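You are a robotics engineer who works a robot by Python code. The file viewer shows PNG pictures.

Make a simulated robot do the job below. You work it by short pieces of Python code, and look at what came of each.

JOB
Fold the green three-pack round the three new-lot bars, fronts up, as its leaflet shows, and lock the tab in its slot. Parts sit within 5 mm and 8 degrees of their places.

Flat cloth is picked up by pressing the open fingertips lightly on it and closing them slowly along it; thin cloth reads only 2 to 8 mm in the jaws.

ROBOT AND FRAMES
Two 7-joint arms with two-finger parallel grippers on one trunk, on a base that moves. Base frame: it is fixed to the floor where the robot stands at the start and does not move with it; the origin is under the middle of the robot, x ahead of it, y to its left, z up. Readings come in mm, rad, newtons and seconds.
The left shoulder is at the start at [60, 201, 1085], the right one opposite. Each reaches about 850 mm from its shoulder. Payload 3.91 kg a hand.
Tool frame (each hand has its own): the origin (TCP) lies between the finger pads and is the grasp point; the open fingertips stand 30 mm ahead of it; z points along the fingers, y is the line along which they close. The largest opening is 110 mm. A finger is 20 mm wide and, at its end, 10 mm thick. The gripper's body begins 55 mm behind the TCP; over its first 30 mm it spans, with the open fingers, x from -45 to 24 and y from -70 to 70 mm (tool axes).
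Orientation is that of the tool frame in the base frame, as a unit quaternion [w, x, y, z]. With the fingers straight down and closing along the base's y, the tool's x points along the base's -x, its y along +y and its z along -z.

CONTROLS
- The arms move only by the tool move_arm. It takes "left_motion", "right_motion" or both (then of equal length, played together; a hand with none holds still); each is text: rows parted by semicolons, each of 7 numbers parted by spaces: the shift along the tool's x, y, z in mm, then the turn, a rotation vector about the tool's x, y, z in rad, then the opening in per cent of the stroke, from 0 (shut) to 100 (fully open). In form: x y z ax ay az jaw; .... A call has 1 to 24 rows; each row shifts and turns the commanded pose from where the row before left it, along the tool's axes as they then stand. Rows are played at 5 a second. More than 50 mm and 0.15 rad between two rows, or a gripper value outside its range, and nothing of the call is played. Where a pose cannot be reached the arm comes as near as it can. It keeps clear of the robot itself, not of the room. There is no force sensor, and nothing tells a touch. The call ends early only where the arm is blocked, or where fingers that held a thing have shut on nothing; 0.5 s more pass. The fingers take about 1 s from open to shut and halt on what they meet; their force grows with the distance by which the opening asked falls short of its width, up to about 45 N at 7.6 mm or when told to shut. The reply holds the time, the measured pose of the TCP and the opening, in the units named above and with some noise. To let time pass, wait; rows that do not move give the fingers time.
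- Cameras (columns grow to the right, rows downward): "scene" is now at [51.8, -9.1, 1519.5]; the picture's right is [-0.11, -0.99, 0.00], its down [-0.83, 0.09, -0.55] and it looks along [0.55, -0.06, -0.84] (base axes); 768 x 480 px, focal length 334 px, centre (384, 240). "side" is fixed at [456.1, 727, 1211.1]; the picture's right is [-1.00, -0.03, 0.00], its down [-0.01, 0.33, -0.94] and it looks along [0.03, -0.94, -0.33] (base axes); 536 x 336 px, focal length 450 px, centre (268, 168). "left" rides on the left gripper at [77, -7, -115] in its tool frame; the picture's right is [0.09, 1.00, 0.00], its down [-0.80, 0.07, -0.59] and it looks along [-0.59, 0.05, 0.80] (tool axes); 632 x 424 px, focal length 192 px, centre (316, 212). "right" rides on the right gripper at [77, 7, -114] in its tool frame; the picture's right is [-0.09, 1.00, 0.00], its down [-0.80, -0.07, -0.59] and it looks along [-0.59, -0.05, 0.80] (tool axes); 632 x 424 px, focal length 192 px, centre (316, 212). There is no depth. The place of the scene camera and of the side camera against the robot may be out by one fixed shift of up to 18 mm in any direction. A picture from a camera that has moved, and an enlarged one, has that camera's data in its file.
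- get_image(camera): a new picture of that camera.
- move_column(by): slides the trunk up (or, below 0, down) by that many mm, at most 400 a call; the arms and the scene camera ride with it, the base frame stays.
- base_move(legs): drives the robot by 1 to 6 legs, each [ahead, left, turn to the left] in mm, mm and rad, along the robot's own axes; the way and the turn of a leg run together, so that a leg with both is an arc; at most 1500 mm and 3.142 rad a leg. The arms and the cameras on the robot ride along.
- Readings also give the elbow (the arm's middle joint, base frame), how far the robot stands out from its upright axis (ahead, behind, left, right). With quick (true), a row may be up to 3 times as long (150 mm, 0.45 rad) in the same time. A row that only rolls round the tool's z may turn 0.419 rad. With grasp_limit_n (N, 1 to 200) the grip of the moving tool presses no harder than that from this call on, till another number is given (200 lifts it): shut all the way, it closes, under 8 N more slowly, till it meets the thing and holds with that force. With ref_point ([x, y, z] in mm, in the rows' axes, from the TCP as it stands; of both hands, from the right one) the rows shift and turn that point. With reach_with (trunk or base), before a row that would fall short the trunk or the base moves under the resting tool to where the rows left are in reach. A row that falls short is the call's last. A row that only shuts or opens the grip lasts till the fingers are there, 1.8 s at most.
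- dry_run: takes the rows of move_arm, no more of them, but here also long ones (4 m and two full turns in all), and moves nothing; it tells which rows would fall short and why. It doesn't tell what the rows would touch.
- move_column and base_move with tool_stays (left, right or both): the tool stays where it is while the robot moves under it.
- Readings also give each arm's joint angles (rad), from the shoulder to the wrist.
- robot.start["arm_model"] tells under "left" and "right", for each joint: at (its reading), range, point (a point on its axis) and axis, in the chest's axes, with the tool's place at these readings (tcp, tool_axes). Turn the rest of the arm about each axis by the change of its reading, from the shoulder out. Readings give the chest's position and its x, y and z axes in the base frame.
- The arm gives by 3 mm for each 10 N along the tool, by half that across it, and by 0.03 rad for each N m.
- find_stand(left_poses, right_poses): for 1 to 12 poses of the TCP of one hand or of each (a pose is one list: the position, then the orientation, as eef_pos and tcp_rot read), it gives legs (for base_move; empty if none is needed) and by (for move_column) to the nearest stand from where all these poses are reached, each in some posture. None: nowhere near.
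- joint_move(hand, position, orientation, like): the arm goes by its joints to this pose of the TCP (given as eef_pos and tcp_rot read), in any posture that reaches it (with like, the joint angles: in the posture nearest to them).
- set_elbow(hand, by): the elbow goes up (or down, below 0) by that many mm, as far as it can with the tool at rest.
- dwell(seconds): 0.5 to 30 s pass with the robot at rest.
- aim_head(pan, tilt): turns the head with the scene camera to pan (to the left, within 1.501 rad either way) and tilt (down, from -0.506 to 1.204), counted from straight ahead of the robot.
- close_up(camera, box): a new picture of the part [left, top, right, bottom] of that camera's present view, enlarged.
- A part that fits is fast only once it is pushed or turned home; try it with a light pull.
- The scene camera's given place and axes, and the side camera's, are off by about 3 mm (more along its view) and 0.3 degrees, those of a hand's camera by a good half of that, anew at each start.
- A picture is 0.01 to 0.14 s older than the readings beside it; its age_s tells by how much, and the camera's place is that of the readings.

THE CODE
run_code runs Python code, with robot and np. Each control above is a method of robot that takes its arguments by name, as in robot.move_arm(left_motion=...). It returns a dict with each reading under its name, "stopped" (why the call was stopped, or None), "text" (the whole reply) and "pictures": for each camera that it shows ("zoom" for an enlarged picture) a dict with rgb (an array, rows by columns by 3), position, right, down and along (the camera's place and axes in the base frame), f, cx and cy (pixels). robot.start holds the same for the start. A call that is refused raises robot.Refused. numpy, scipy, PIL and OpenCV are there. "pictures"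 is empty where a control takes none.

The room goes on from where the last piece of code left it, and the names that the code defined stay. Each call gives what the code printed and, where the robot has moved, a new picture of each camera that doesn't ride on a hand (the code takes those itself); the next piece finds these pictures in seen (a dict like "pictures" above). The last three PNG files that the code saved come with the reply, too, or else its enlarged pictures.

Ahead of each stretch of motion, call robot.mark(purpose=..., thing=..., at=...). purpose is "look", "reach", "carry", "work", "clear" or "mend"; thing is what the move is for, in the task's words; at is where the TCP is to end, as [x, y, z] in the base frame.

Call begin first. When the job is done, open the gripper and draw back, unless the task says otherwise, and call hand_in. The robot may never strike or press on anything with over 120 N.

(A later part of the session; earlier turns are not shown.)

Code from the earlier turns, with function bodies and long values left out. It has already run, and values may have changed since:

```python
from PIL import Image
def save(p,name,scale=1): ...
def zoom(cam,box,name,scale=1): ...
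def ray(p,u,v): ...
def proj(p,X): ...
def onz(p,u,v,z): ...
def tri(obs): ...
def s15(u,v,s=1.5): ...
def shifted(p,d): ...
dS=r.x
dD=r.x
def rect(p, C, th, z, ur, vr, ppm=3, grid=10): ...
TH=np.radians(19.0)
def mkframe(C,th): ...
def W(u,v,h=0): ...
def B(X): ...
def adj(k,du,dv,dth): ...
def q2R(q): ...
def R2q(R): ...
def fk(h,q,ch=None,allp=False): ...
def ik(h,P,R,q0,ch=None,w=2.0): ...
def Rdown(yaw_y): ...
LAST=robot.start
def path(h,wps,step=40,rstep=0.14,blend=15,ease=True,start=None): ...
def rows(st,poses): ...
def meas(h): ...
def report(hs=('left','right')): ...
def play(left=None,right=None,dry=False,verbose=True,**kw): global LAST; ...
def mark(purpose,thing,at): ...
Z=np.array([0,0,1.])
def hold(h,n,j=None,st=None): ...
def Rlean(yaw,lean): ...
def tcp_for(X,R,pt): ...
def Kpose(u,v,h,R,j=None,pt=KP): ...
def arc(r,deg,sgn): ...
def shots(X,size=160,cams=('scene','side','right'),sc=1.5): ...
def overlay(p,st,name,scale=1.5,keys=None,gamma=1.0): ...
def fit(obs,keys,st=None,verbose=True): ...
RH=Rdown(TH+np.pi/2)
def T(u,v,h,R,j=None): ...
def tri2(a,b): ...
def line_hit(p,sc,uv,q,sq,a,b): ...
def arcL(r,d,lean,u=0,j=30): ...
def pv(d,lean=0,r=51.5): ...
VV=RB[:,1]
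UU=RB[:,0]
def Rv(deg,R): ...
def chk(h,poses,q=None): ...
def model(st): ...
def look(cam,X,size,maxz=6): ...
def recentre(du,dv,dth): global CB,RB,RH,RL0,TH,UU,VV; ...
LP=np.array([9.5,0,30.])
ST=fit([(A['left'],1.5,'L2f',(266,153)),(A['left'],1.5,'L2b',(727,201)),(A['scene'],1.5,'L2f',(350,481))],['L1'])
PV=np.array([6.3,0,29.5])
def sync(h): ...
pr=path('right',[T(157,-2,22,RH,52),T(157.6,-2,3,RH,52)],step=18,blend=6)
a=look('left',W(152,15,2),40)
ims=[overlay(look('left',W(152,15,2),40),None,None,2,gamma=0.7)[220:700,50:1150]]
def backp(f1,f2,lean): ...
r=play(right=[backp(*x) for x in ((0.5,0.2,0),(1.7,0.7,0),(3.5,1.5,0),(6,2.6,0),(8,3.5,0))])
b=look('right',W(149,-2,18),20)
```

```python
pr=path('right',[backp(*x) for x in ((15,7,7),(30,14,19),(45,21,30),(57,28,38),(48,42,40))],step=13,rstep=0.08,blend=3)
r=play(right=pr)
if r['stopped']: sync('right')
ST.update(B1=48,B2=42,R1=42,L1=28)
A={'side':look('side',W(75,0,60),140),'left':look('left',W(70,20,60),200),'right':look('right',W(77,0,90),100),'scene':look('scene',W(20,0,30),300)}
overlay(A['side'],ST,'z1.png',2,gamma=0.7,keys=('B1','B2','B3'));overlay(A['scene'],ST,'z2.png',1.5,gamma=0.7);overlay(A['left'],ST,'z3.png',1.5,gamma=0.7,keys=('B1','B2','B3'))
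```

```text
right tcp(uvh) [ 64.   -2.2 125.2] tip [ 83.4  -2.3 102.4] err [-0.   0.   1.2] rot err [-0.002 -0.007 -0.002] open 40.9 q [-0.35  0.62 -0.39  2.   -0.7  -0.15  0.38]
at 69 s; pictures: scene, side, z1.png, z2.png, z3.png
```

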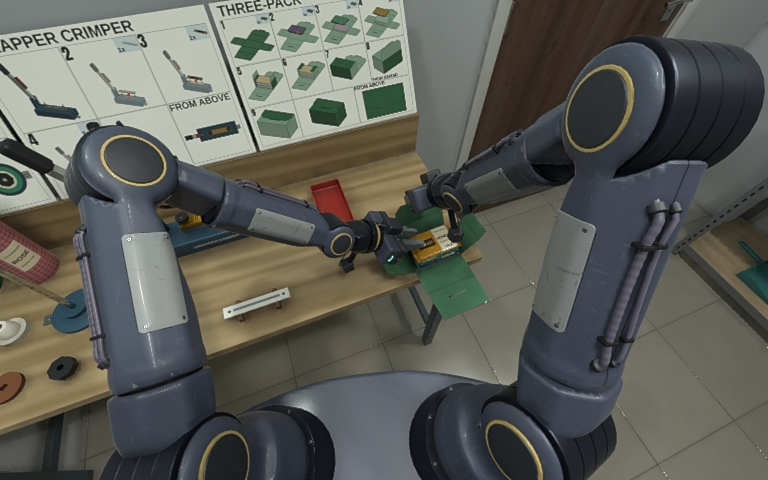

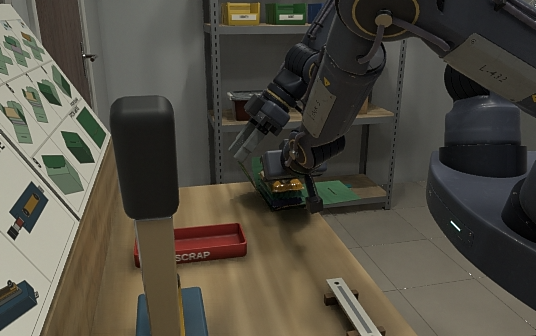

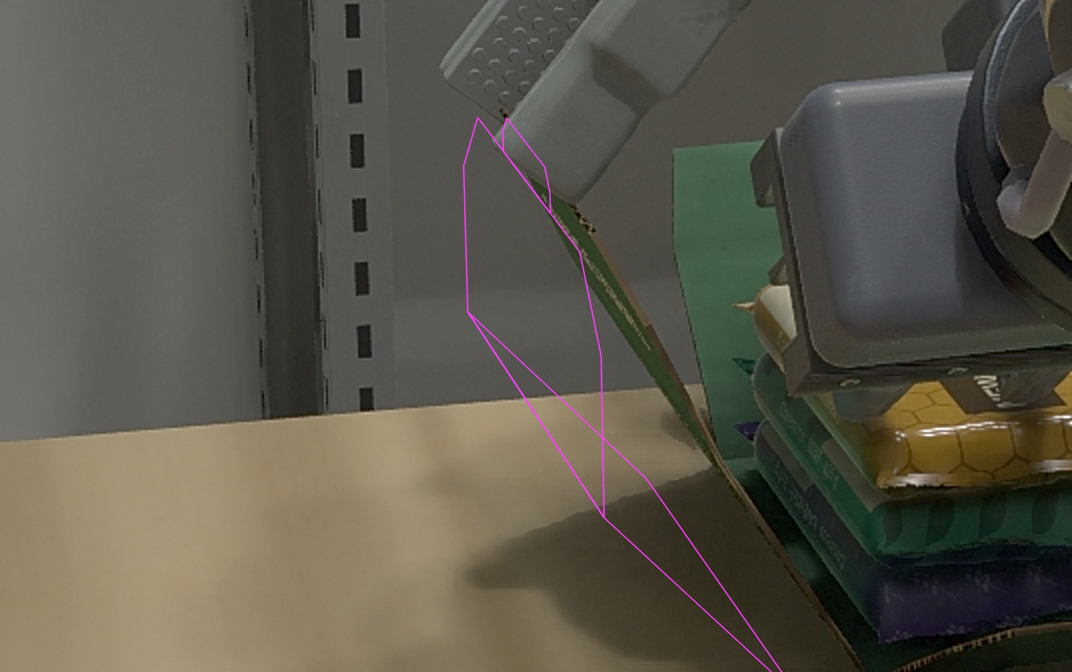

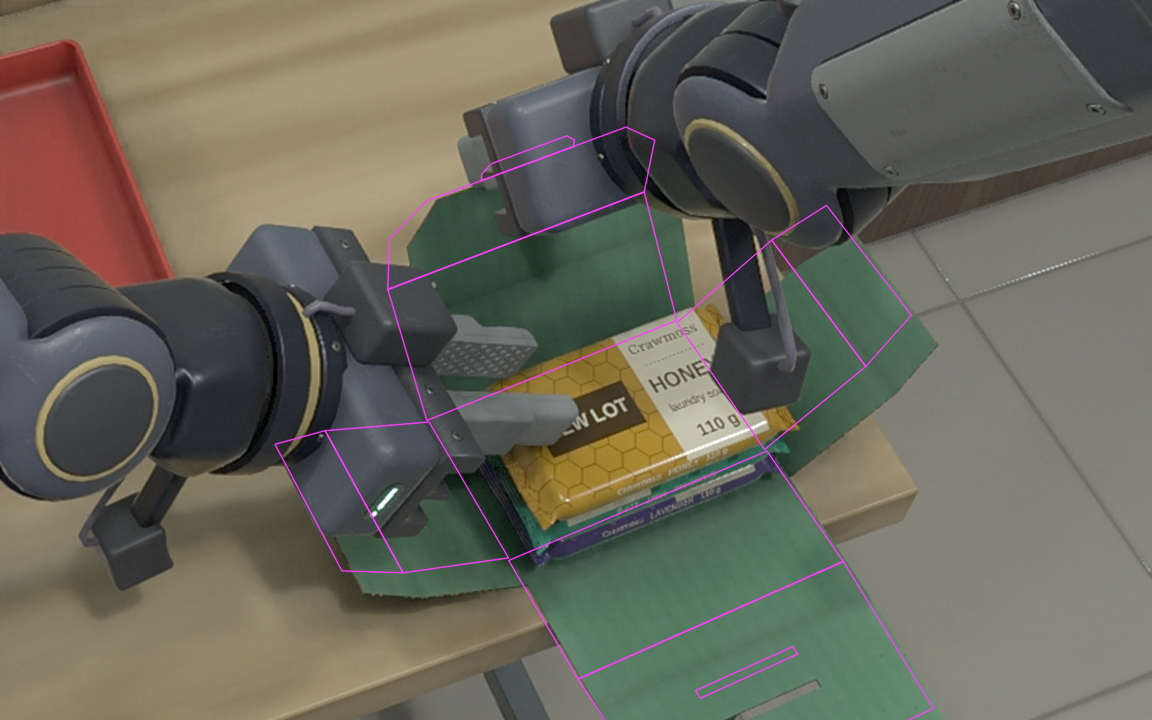

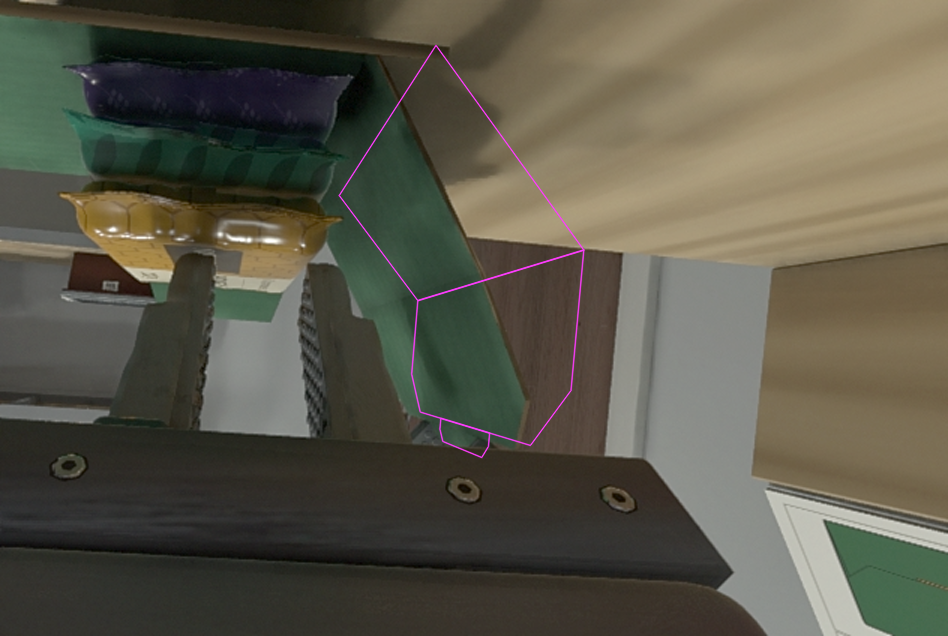

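```python
sc=look('scene',W(-40,0,0),340)
ob=[(A['scene'],1.5,'R2f',(938,345)),(A['scene'],1.5,'R0f',(787,476)),(A['scene'],1.5,'L0f',(527,586)),(A['scene'],1.5,'L2f',(363,592)),(A['scene'],1.5,'B4l',(407,248)),(A['scene'],1.5,'B2l',(434,200)),
(A['side'],2,'R2b',(673,148)),(A['side'],2,'B2l',(592,232)),(A['side'],2,'B4l',(650,326)),(A['left'],1.5,'B4l',(527,402)),(A['left'],1.5,'B2l',(520,440))]
ST=fit(ob,['du','dv','dth','L1','R1','B1','B2'],dict(ST,du=-15,B1=60,B2=3))
overlay(sc,ST,'z1.png',1.5,gamma=0.8);overlay(A['left'],ST,'z2.png',1.5,gamma=0.7,keys=('B1','B2','B3'));overlay(A['right'],ST,'z3.png',1.5,gamma=0.7,keys=('B2','B3'))
N=model(ST)[1]; print(B((N['B2l']+N['B2r'])/2))
```

```text
{'du': np.float64(-15.5), 'dv': np.float64(-1.6), 'dth': np.float64(-0.9), 'L1': np.float64(30.5), 'R1': np.float64(43.8), 'B1': np.float64(64.1), 'B2': np.float64(-7.1)} res mm [-0.9 -0.1  0.3  1.3  0.3 -0.1  0.4  0.3  0.   0.4  0.4 -0.3 -0.2  0.8 -1.6  1.5 -0.5  0.1 -1.   0.2 -0.4  2.5]
[75.165 -2.955 96.683]
at 69 s; pictures: z1.png, z2.png, z3.png
```

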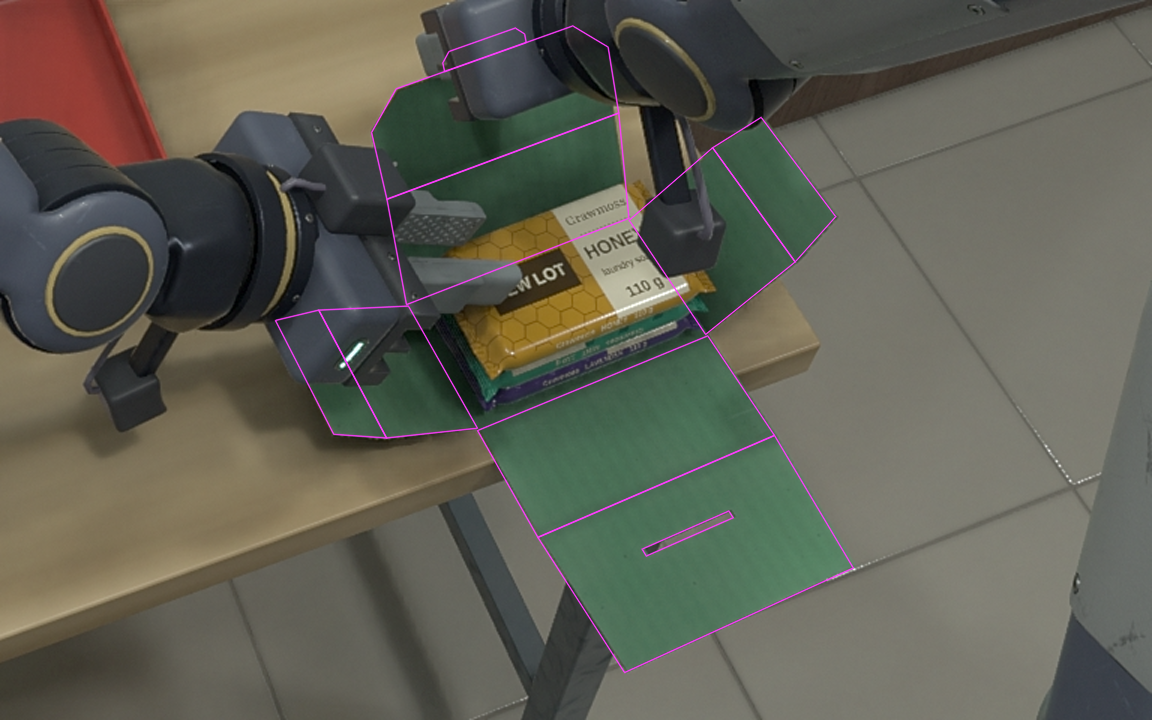

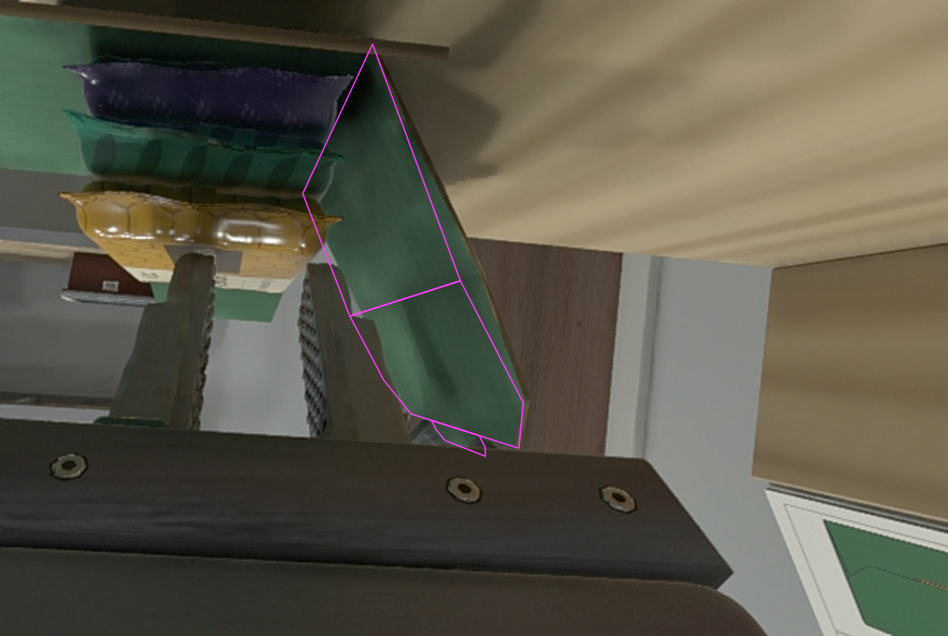

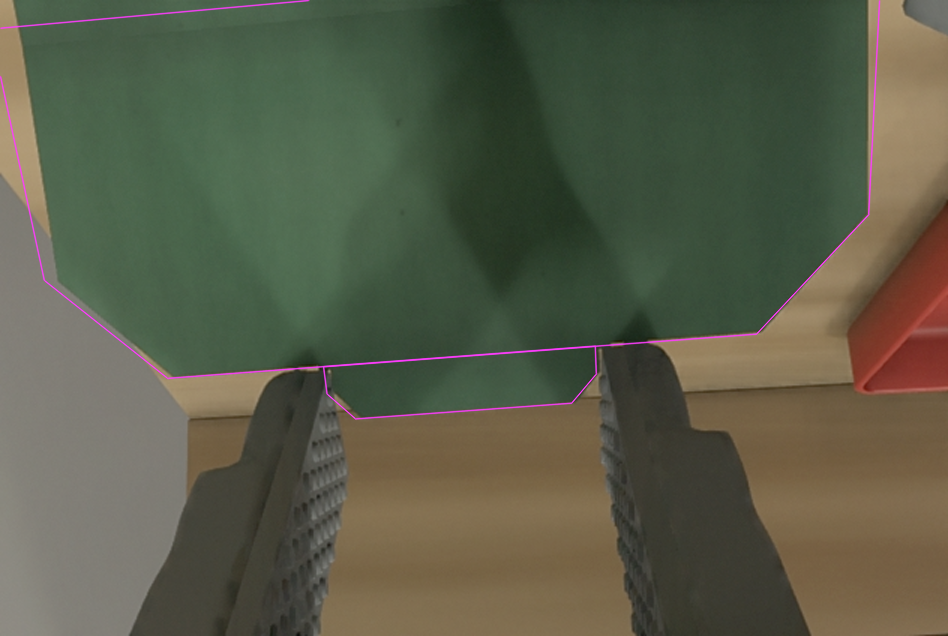

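```python
Cw=(N['B2l']+N['B2r'])/2
recentre(ST['du'],ST['dv'],ST['dth']); ST.update(B1=57.5,B2=6)
LAM=63.5
EE=UU*np.cos(np.radians(LAM))+Z*np.sin(np.radians(LAM)); NN=-UU*np.sin(np.radians(LAM))+Z*np.cos(np.radians(LAM))
def LF(n,v,e): return Cw+n*NN+v*VV+e*EE
def toL(X): d=np.asarray(X)-Cw; return np.array([d@NN,d@VV,d@EE])
RLP=Rv(LAM-90,Rlean(TH,60))
Pp=tcp_for(LF(0,24,-35),RLP,[0,0,30])
mark('reach','lid of the three-pack',Pp)
pl=path('left',[Kpose(25,76,62,Rv(-6,Rlean(TH,57)),28,LP),(Pp-58*RLP[:,2],RLP,28)],step=22,blend=5)
play(left=pl,grasp_limit_n=200)
A={'left':look('left',LF(0,40,-25),130),'side':look('side',LF(0,40,-25),120),'right':look('right',LF(0,40,-25),130)}
overlay(A['left'],None,'z1.png',1.5,gamma=0.7);overlay(A['side'],None,'z2.png',1.5,gamma=0.7);overlay(A['right'],None,'z3.png',1.5,gamma=0.7)
print(toL(meas('left')[0]+30*meas('left')[1][:,2]), LAST['right_opening'])
```

```text
left tcp(uvh) [ 97.3 102.6 106.2] tip [90.7 76.5 93. ] err [2.6 2.3 1.5] rot err [-0.008  0.001  0.001] open 27.9 q [ 0.59  1.45  1.15  1.57 -0.71  0.59 -0.57]
[-1.62  76.464 -3.328] 40.9
at 70 s; pictures: scene, side, z1.png, z2.png, z3.png
```

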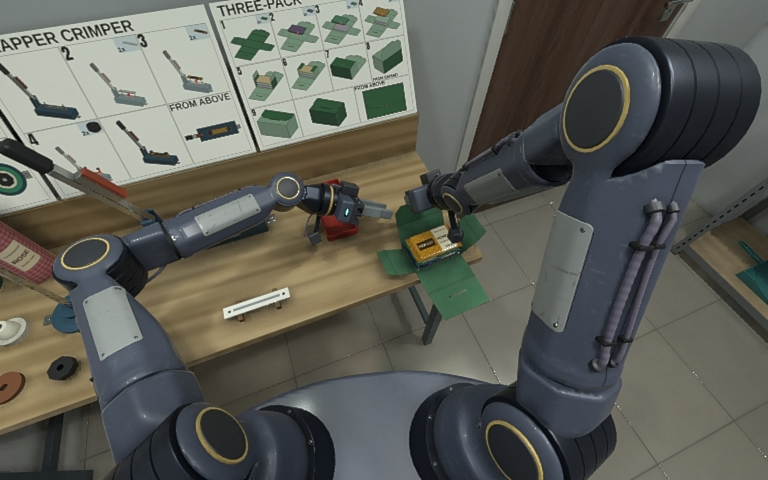

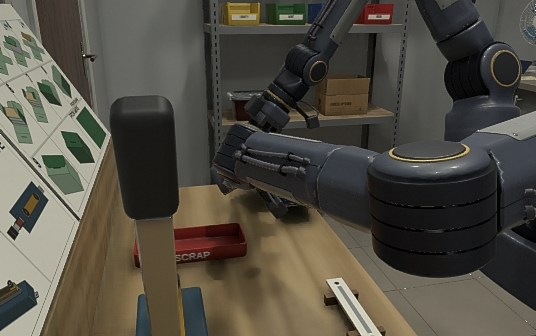

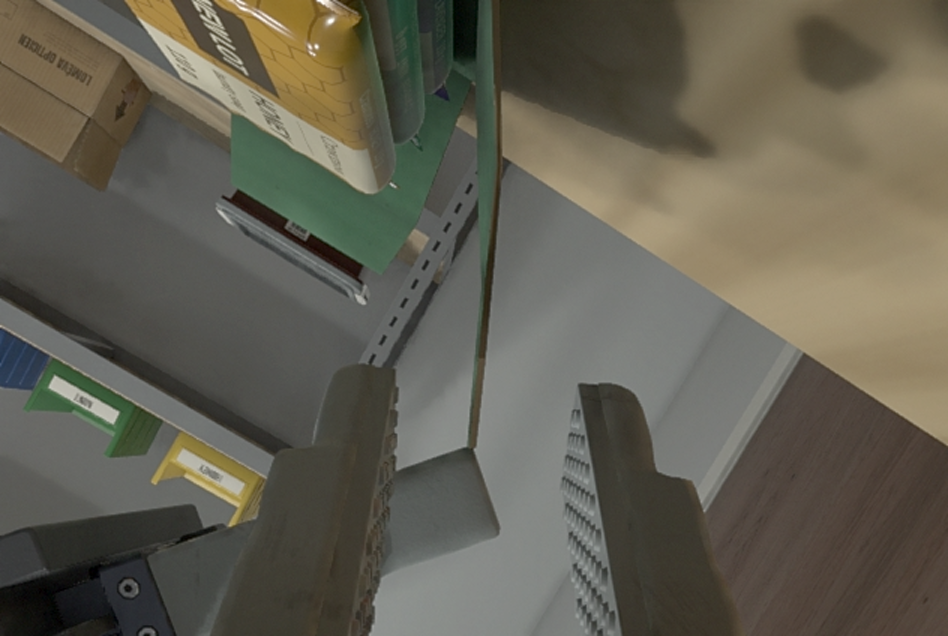

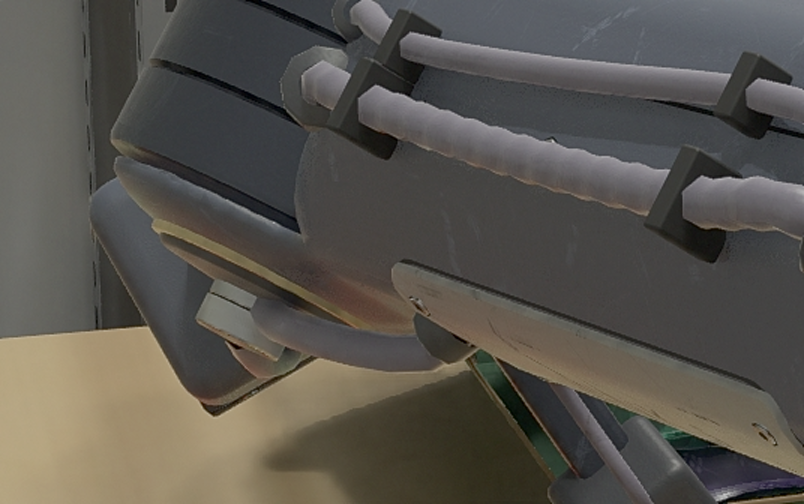

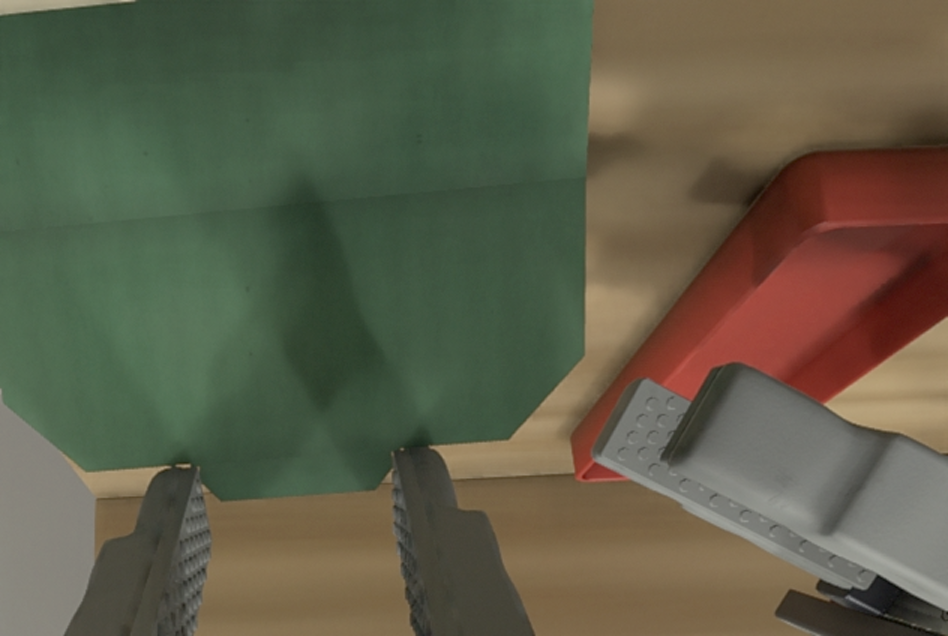

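```python
print(LAST['left_elbow'])
s0=shifted(robot.start['pictures']['scene'],dS); d0=shifted(robot.start['pictures']['side'],dD)
print('handle top',tri([(s0,8,147),(d0,141,102)]),'handle low',tri([(s0,54,168),(d0,150,213)]))
Pp=tcp_for(LF(0.8,23,-36),RLP,[0,0,30])
pl=path('left',[(Pp,RLP,16)],step=20)
play(left=pl)
print(toL(meas('left')[0]+30*meas('left')[1][:,2]))
overlay(look('left',LF(0,30,-25),100),None,'z1.png',1.5,gamma=0.7)
play(left=hold('left',1,0),grasp_limit_n=40)
print(toL(meas('left')[0]+30*meas('left')[1][:,2]), LAST['right_opening'])
A={'left':look('left',LF(0,30,-25),100),'right':look('right',LF(0,10,-15),110)}
overlay(A['left'],None,'z2.png',1.5,gamma=0.7);overlay(A['right'],None,'z3.png',1.5,gamma=0.7)
```

```text
[338.3, 389.8, 1057.6]
handle top (array([ 523.307,  519.641, 1164.972]), array([1.3, 1.3])) handle low (array([ 532.226,  501.948, 1104.211]), array([2.5, 2.5]))
left tcp(uvh) [81.  49.7 79.7] tip [74.3 23.6 66.5] err [0.4 0.7 1.5] rot err [-0.009  0.002  0.   ] open 17.0 q [ 0.46  1.52  1.08  1.49 -0.73  0.5  -0.56]
[  1.24   23.622 -34.321]
left tcp(uvh) [81.1 50.  79.6] tip [74.4 23.9 66.3] err [0.5 1.  1.4] rot err [-0.005  0.005  0.005] open 0.3 q [ 0.46  1.52  1.08  1.49 -0.73  0.5  -0.55]
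[  1.005  23.931 -34.412] 40.9
at 73 s; pictures: scene, side, z1.png, z2.png, z3.png
```

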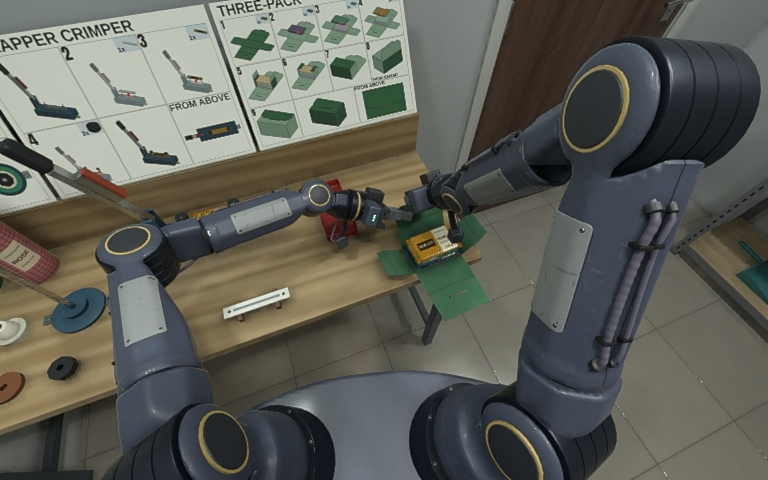

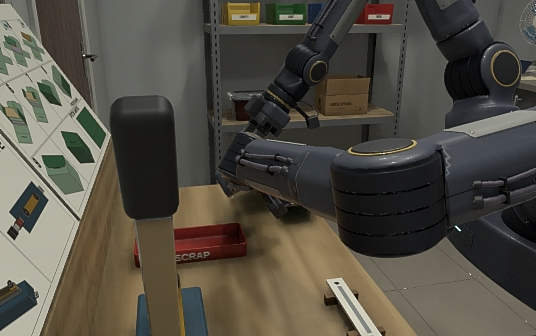

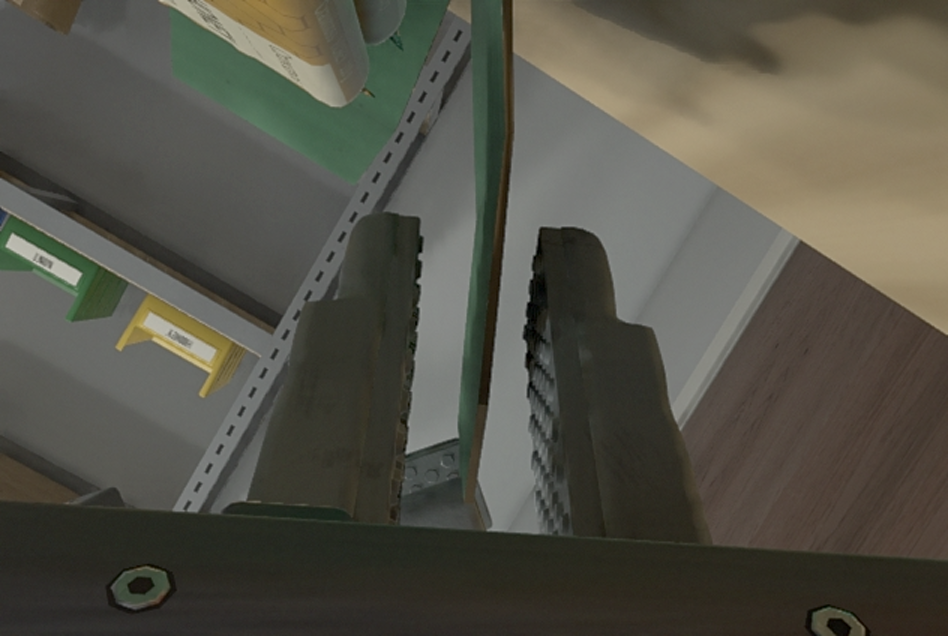

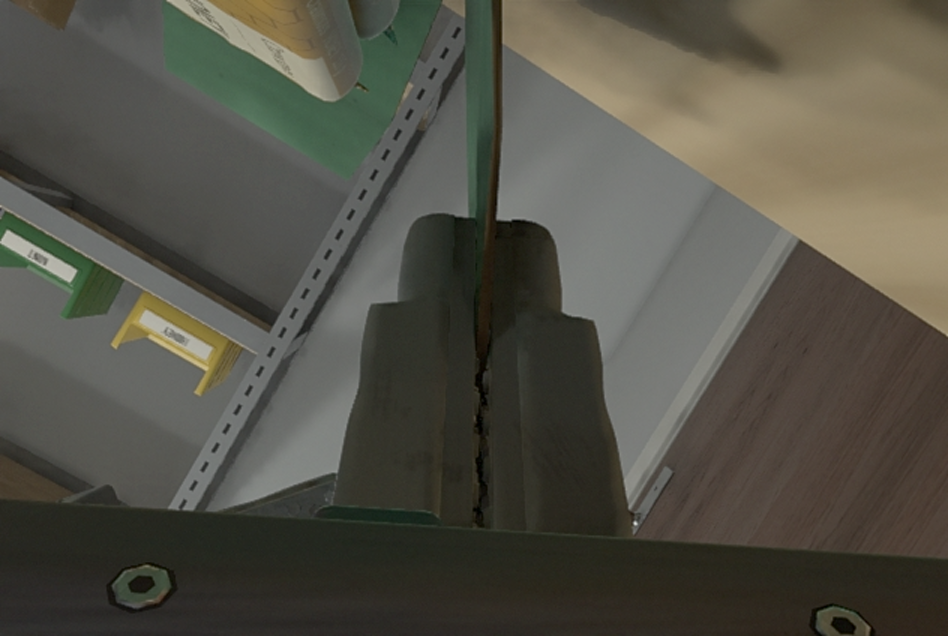

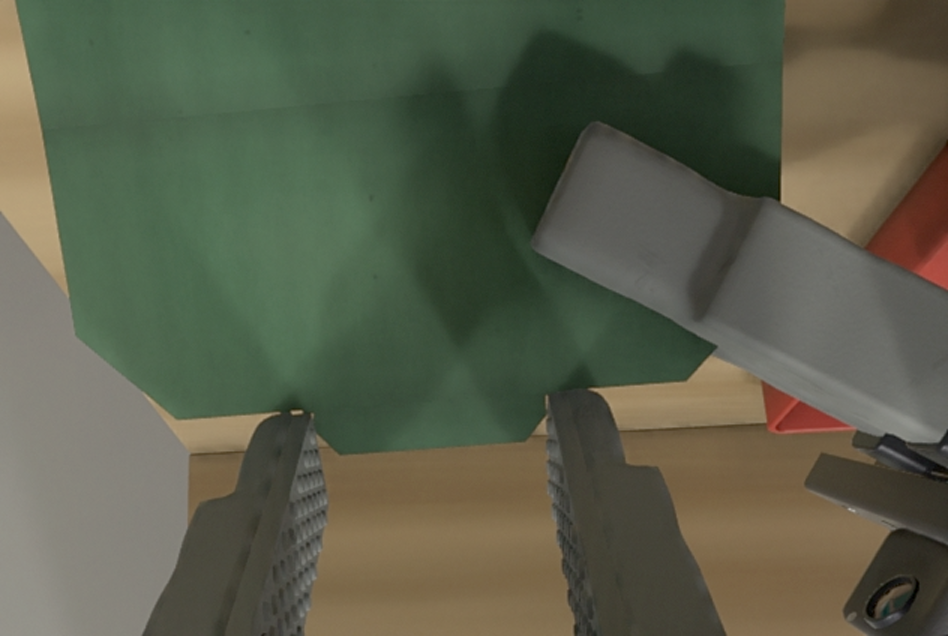

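```python
p,r,o=meas('right'); print('corner',toL(p+r@[9.3,0,30]))
def onplane(pic,uv,sc,X0,n):
    o,d=ray(pic,uv[0]/sc,uv[1]/sc); return o+d*((X0-o)@n)/(d@n)
for uv in((178,419),(687,380),(340,455),(528,441),(46,129),(783,62)): print(toL(onplane(A['right'],uv,1.5,LF(1.5,0,0),NN)))
RW=Rv(LAM-90,RH)
FP=np.array([9.6,0,30.]); BP=np.array([-9.6,0,30.])
def wp(n,e,pt,j=14,v=0,R=None): 
    R=RW if R is None else R
    return (tcp_for(LF(n,v,e),R,pt),R,j)
mark('reach','tab of the three-pack',wp(-6,4,FP)[0])
play(right=hold('right',1,50),grasp_limit_n=200)
pr=path('right',[wp(-6,14,FP,50,R=Rv(28,RH)),wp(-14,14,FP,14,R=Rv(5,RH)),wp(-7,4,FP,14)],step=15,blend=3)
play(right=pr)
p,r,o=meas('right'); print('front corner',toL(p+r@FP))
A={'scene':look('scene',LF(0,0,0),60),'right':look('right',LF(0,0,0),60),'side':look('side',LF(0,0,0),60),'left':look('left',LF(0,30,-25),100)}
overlay(A['scene'],None,'z1.png',1.5,gamma=0.7);overlay(A['right'],None,'z2.png',1.5,gamma=0.7);overlay(A['left'],None,'z3.png',1.5,gamma=0.7)
```

```text
corner [1.165 0.24  0.005]
[  1.5   -43.762  -2.155]
[ 1.5   45.402 -2.32 ]
[  1.5   -15.736   6.189]
[ 1.5   17.603  6.118]
[  1.5   -58.925 -50.506]
[  1.5    61.037 -50.619]
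right tcp(uvh) [ 77.1   0.7 125.9] tip [ 96.7   0.9 103.1] err [-2.4  0.2  1.9] rot err [ 0.    -0.011 -0.005] open 50.1 q [-0.36  0.62 -0.4   2.01 -0.69 -0.16  0.38]
right tcp(uvh) [120.9  -0.6 118.9] tip [107.5  -0.8  92.1] err [ 0.2 -0.6 -0.8] rot err [-0.004  0.002  0.004] open 13.5 q [-0.12  1.22  0.11  0.71 -0.48  1.77 -0.  ]
front corner [-7.481 -0.779  3.39 ]
at 76 s; pictures: scene, side, z1.png, z2.png, z3.png
```

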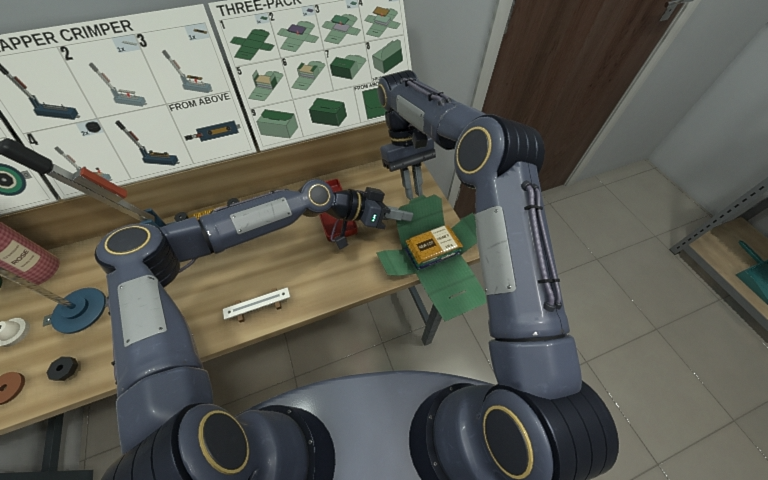

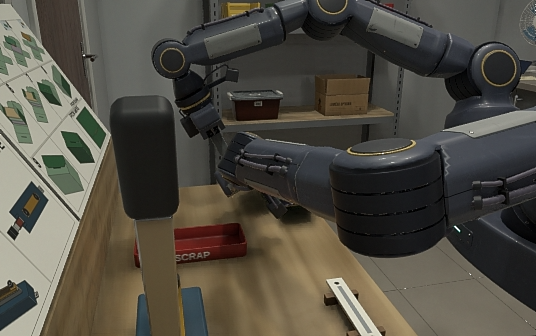

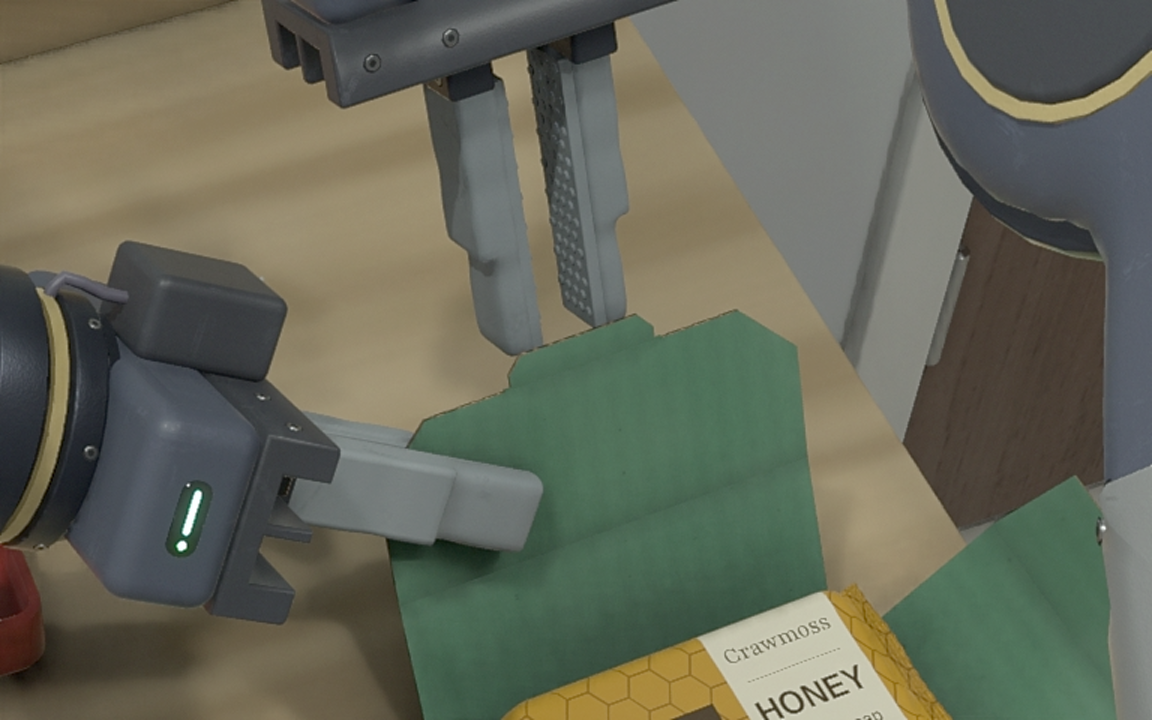

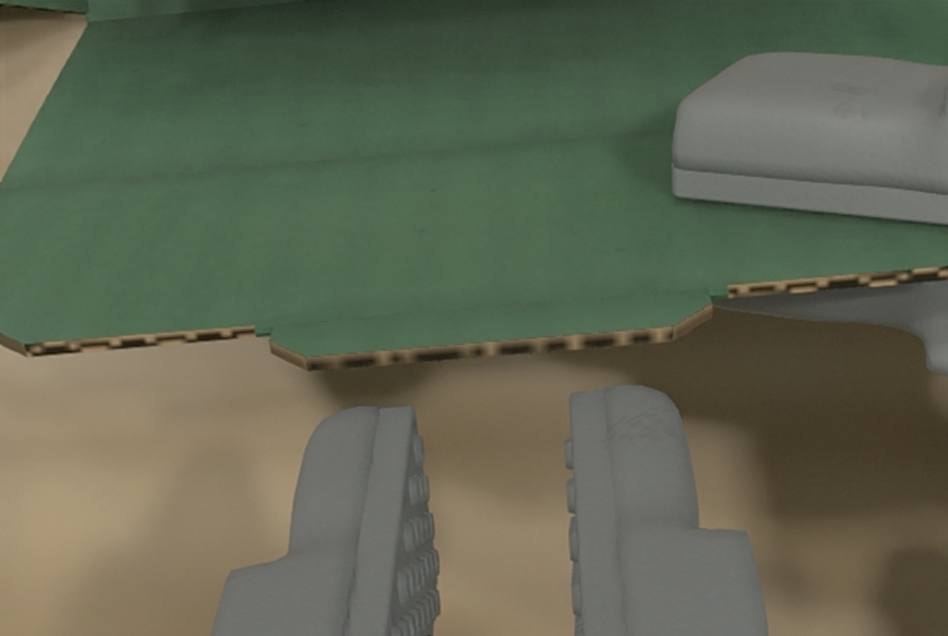

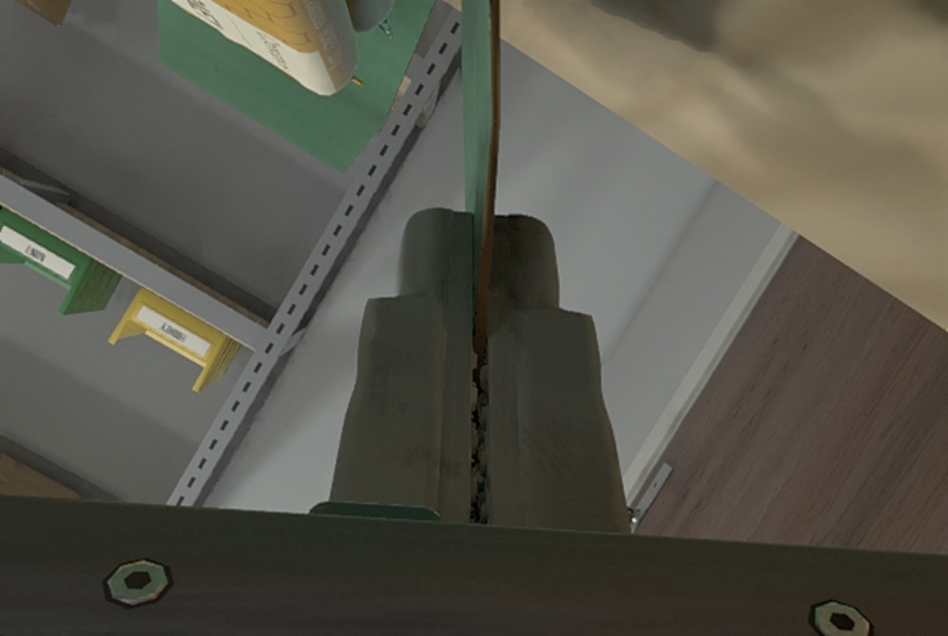

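```python
def triL(a,b):
    X,res=tri([(a[0],a[2][0]/a[1],a[2][1]/a[1]),(b[0],b[2][0]/b[1],b[2][1]/b[1])]); return toL(X).round(1),res
for nm,a,b in (('B2r',(27,349),(738,311)),('B3r',(308,364),(636,315)),('B3l',(672,334),(519,357)),('rootR',(270,333),(654,337)),('padR',(413,408),(594,328)),('padL',(570,393),(542,349))):
    print(nm,triL((A['right'],1.5,a),(A['scene'],1.5,b)))
```

```text
B2r (array([  0.5, -45. ,  -1.8]), array([1.4, 1.4]))
B3r (array([  0.7, -16.1,   7.5]), array([1.1, 1.1]))
B3l (array([ 0.7, 17.4,  7.5]), array([0.8, 0.8]))
rootR (array([  0.6, -20.5,  -0.4]), array([1., 1.]))
padR (array([-5.9, -7.1,  4.6]), array([0.8, 0.8]))
padL (array([-6. ,  7.9,  3.9]), array([0.6, 0.6]))
at 76 s; pictures: none, as the robot has not moved
```

```python
c0=np.array([-0.8,-1.5])
def wq(n,e,pt): return list(wp(n+c0[0],e+c0[1],pt,14,v=0.3))
mark('work','tab of the three-pack',wq(2.5,-8,BP)[0])
pr=[wq(*x,FP) for x in ((-2,5.8),(2,5.3),(6,4),(12,3.2),(19,3.0))]+[wq(4.5,2.6,BP),wq(5.6,1.2,BP)]
r=play(right=pr)
p,r,o=meas('right'); print('rear corner',toL(p+r@BP)); print('left',toL(meas('left')[0]+30*meas('left')[1][:,2]))
A={'scene':look('scene',LF(0,0,0),60),'right':look('right',LF(3,0,0),40),'side':look('side',LF(0,0,0),60),'left':look('left',LF(0,30,-25),100)}
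overlay(A['scene'],None,'z1.png',1.5,gamma=0.7);overlay(A['right'],None,'z2.png',1.5,gamma=0.7);overlay(A['left'],None,'z3.png',1.5,gamma=0.7)
```

```text
right tcp(uvh) [ 92.1  -0.8 130.7] tip [ 78.7  -0.9 103.8] err [ 1.  -1.1  1. ] rot err [-0.003 -0.002 -0.001] open 13.5 q [-0.11  1.09  0.12  0.92 -0.46  1.69  0.04]
rear corner [ 4.288 -0.938  1.073]
left [  0.284  23.498 -33.614]
at 78 s; pictures: scene, side, z1.png, z2.png, z3.png
```

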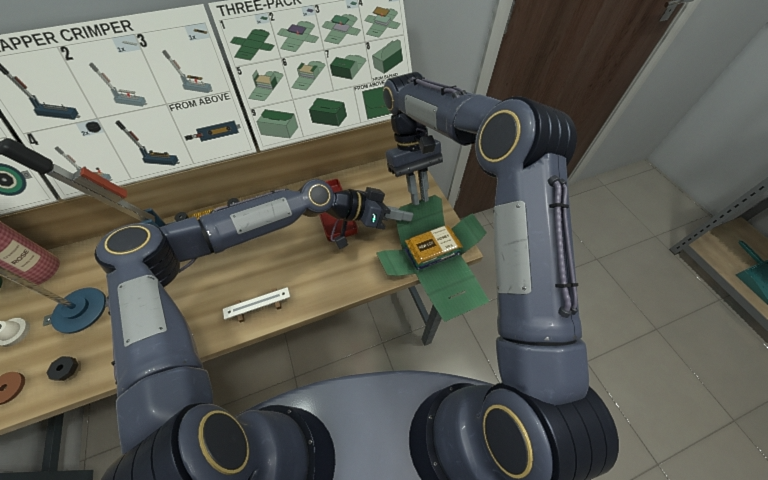

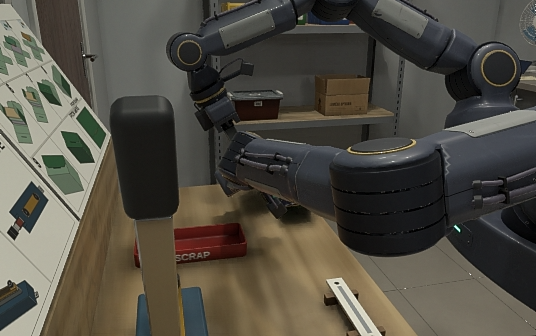

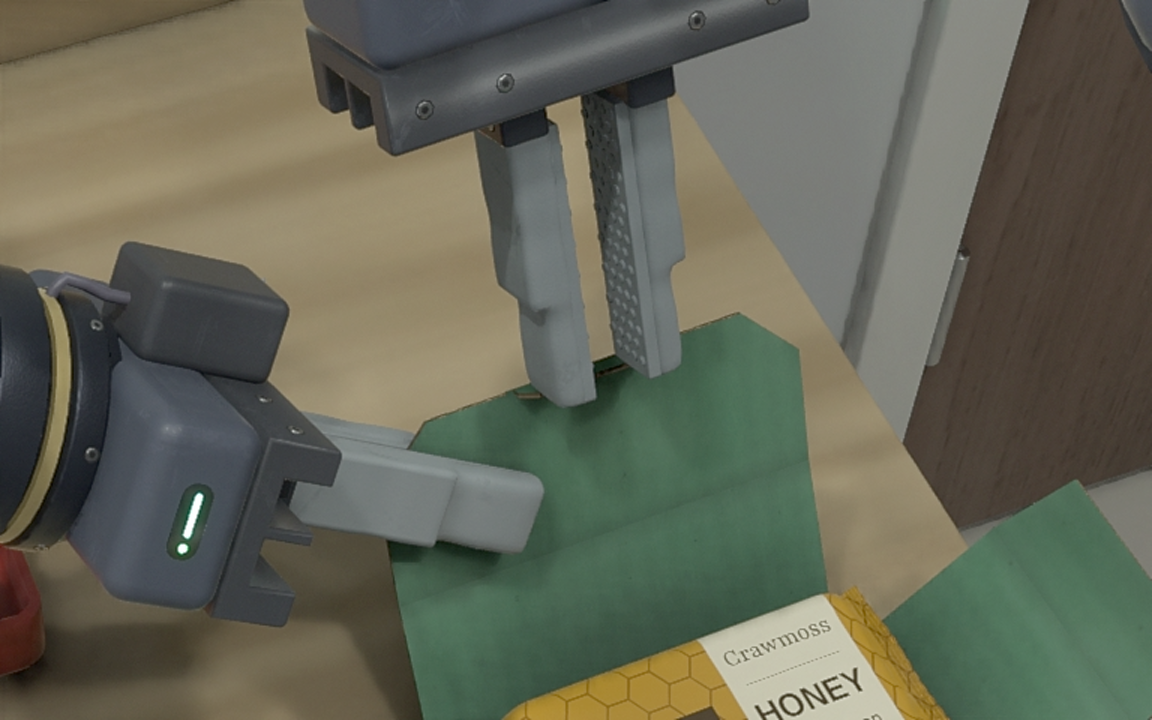

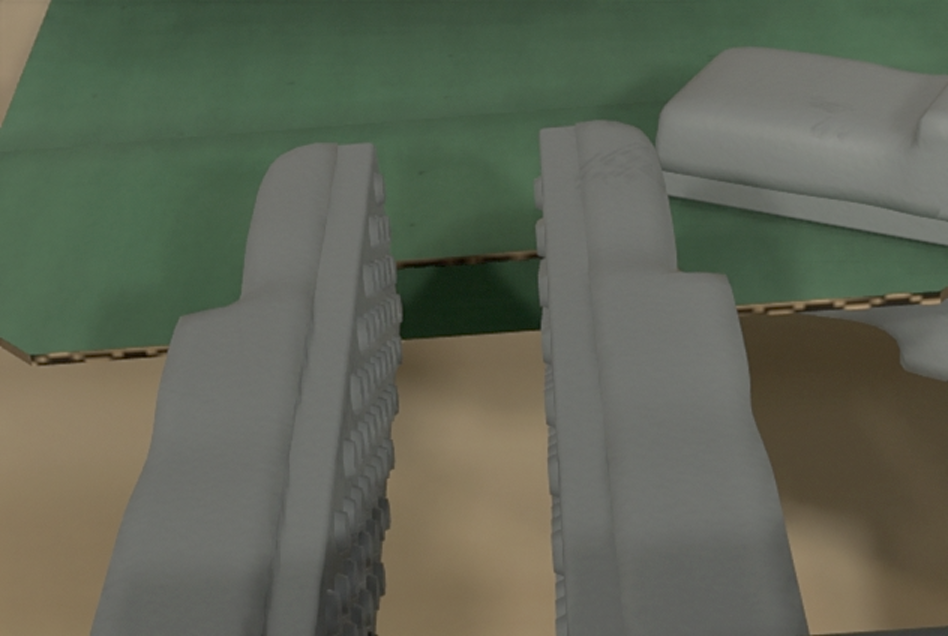

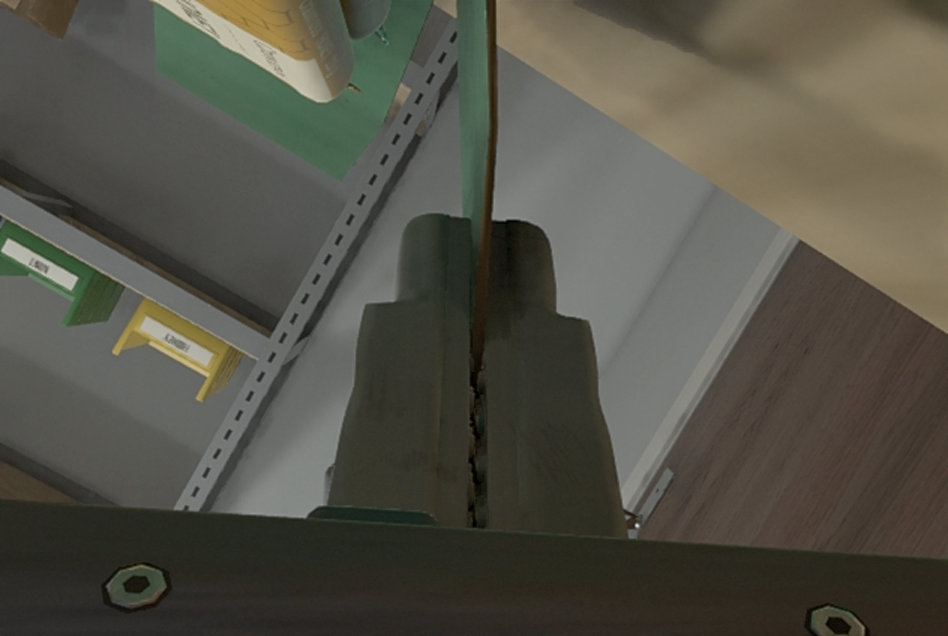

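```python
pr=[wq(*x,BP) for x in ((6.5,-1.8),(6.0,-4.8),(4.6,-7.6),(2.8,-9.6))]
r=play(right=pr)
p,r,o=meas('right'); print('rear corner',toL(p+r@BP)); print('left',toL(meas('left')[0]+30*meas('left')[1][:,2]))
A={'scene':look('scene',LF(0,0,0),60),'right':look('right',LF(3,0,0),40),'side':look('side',LF(0,0,0),60),'left':look('left',LF(0,30,-25),100)}
overlay(A['scene'],None,'z1.png',1.5,gamma=0.7);overlay(A['right'],None,'z2.png',1.5,gamma=0.7);overlay(A['left'],None,'z3.png',1.5,gamma=0.7)
```

```text
right tcp(uvh) [ 88.7  -0.1 118.9] tip [75.2 -0.2 92.1] err [-0.  -0.4  0.1] rot err [-0.004  0.004 -0.   ] open 13.5 q [-0.1   1.1   0.11  0.95 -0.47  1.66  0.04]
rear corner [  2.197  -0.208 -11.034]
left [  0.078  24.507 -34.92 ]
at 80 s; pictures: scene, side, z1.png, z2.png, z3.png
```

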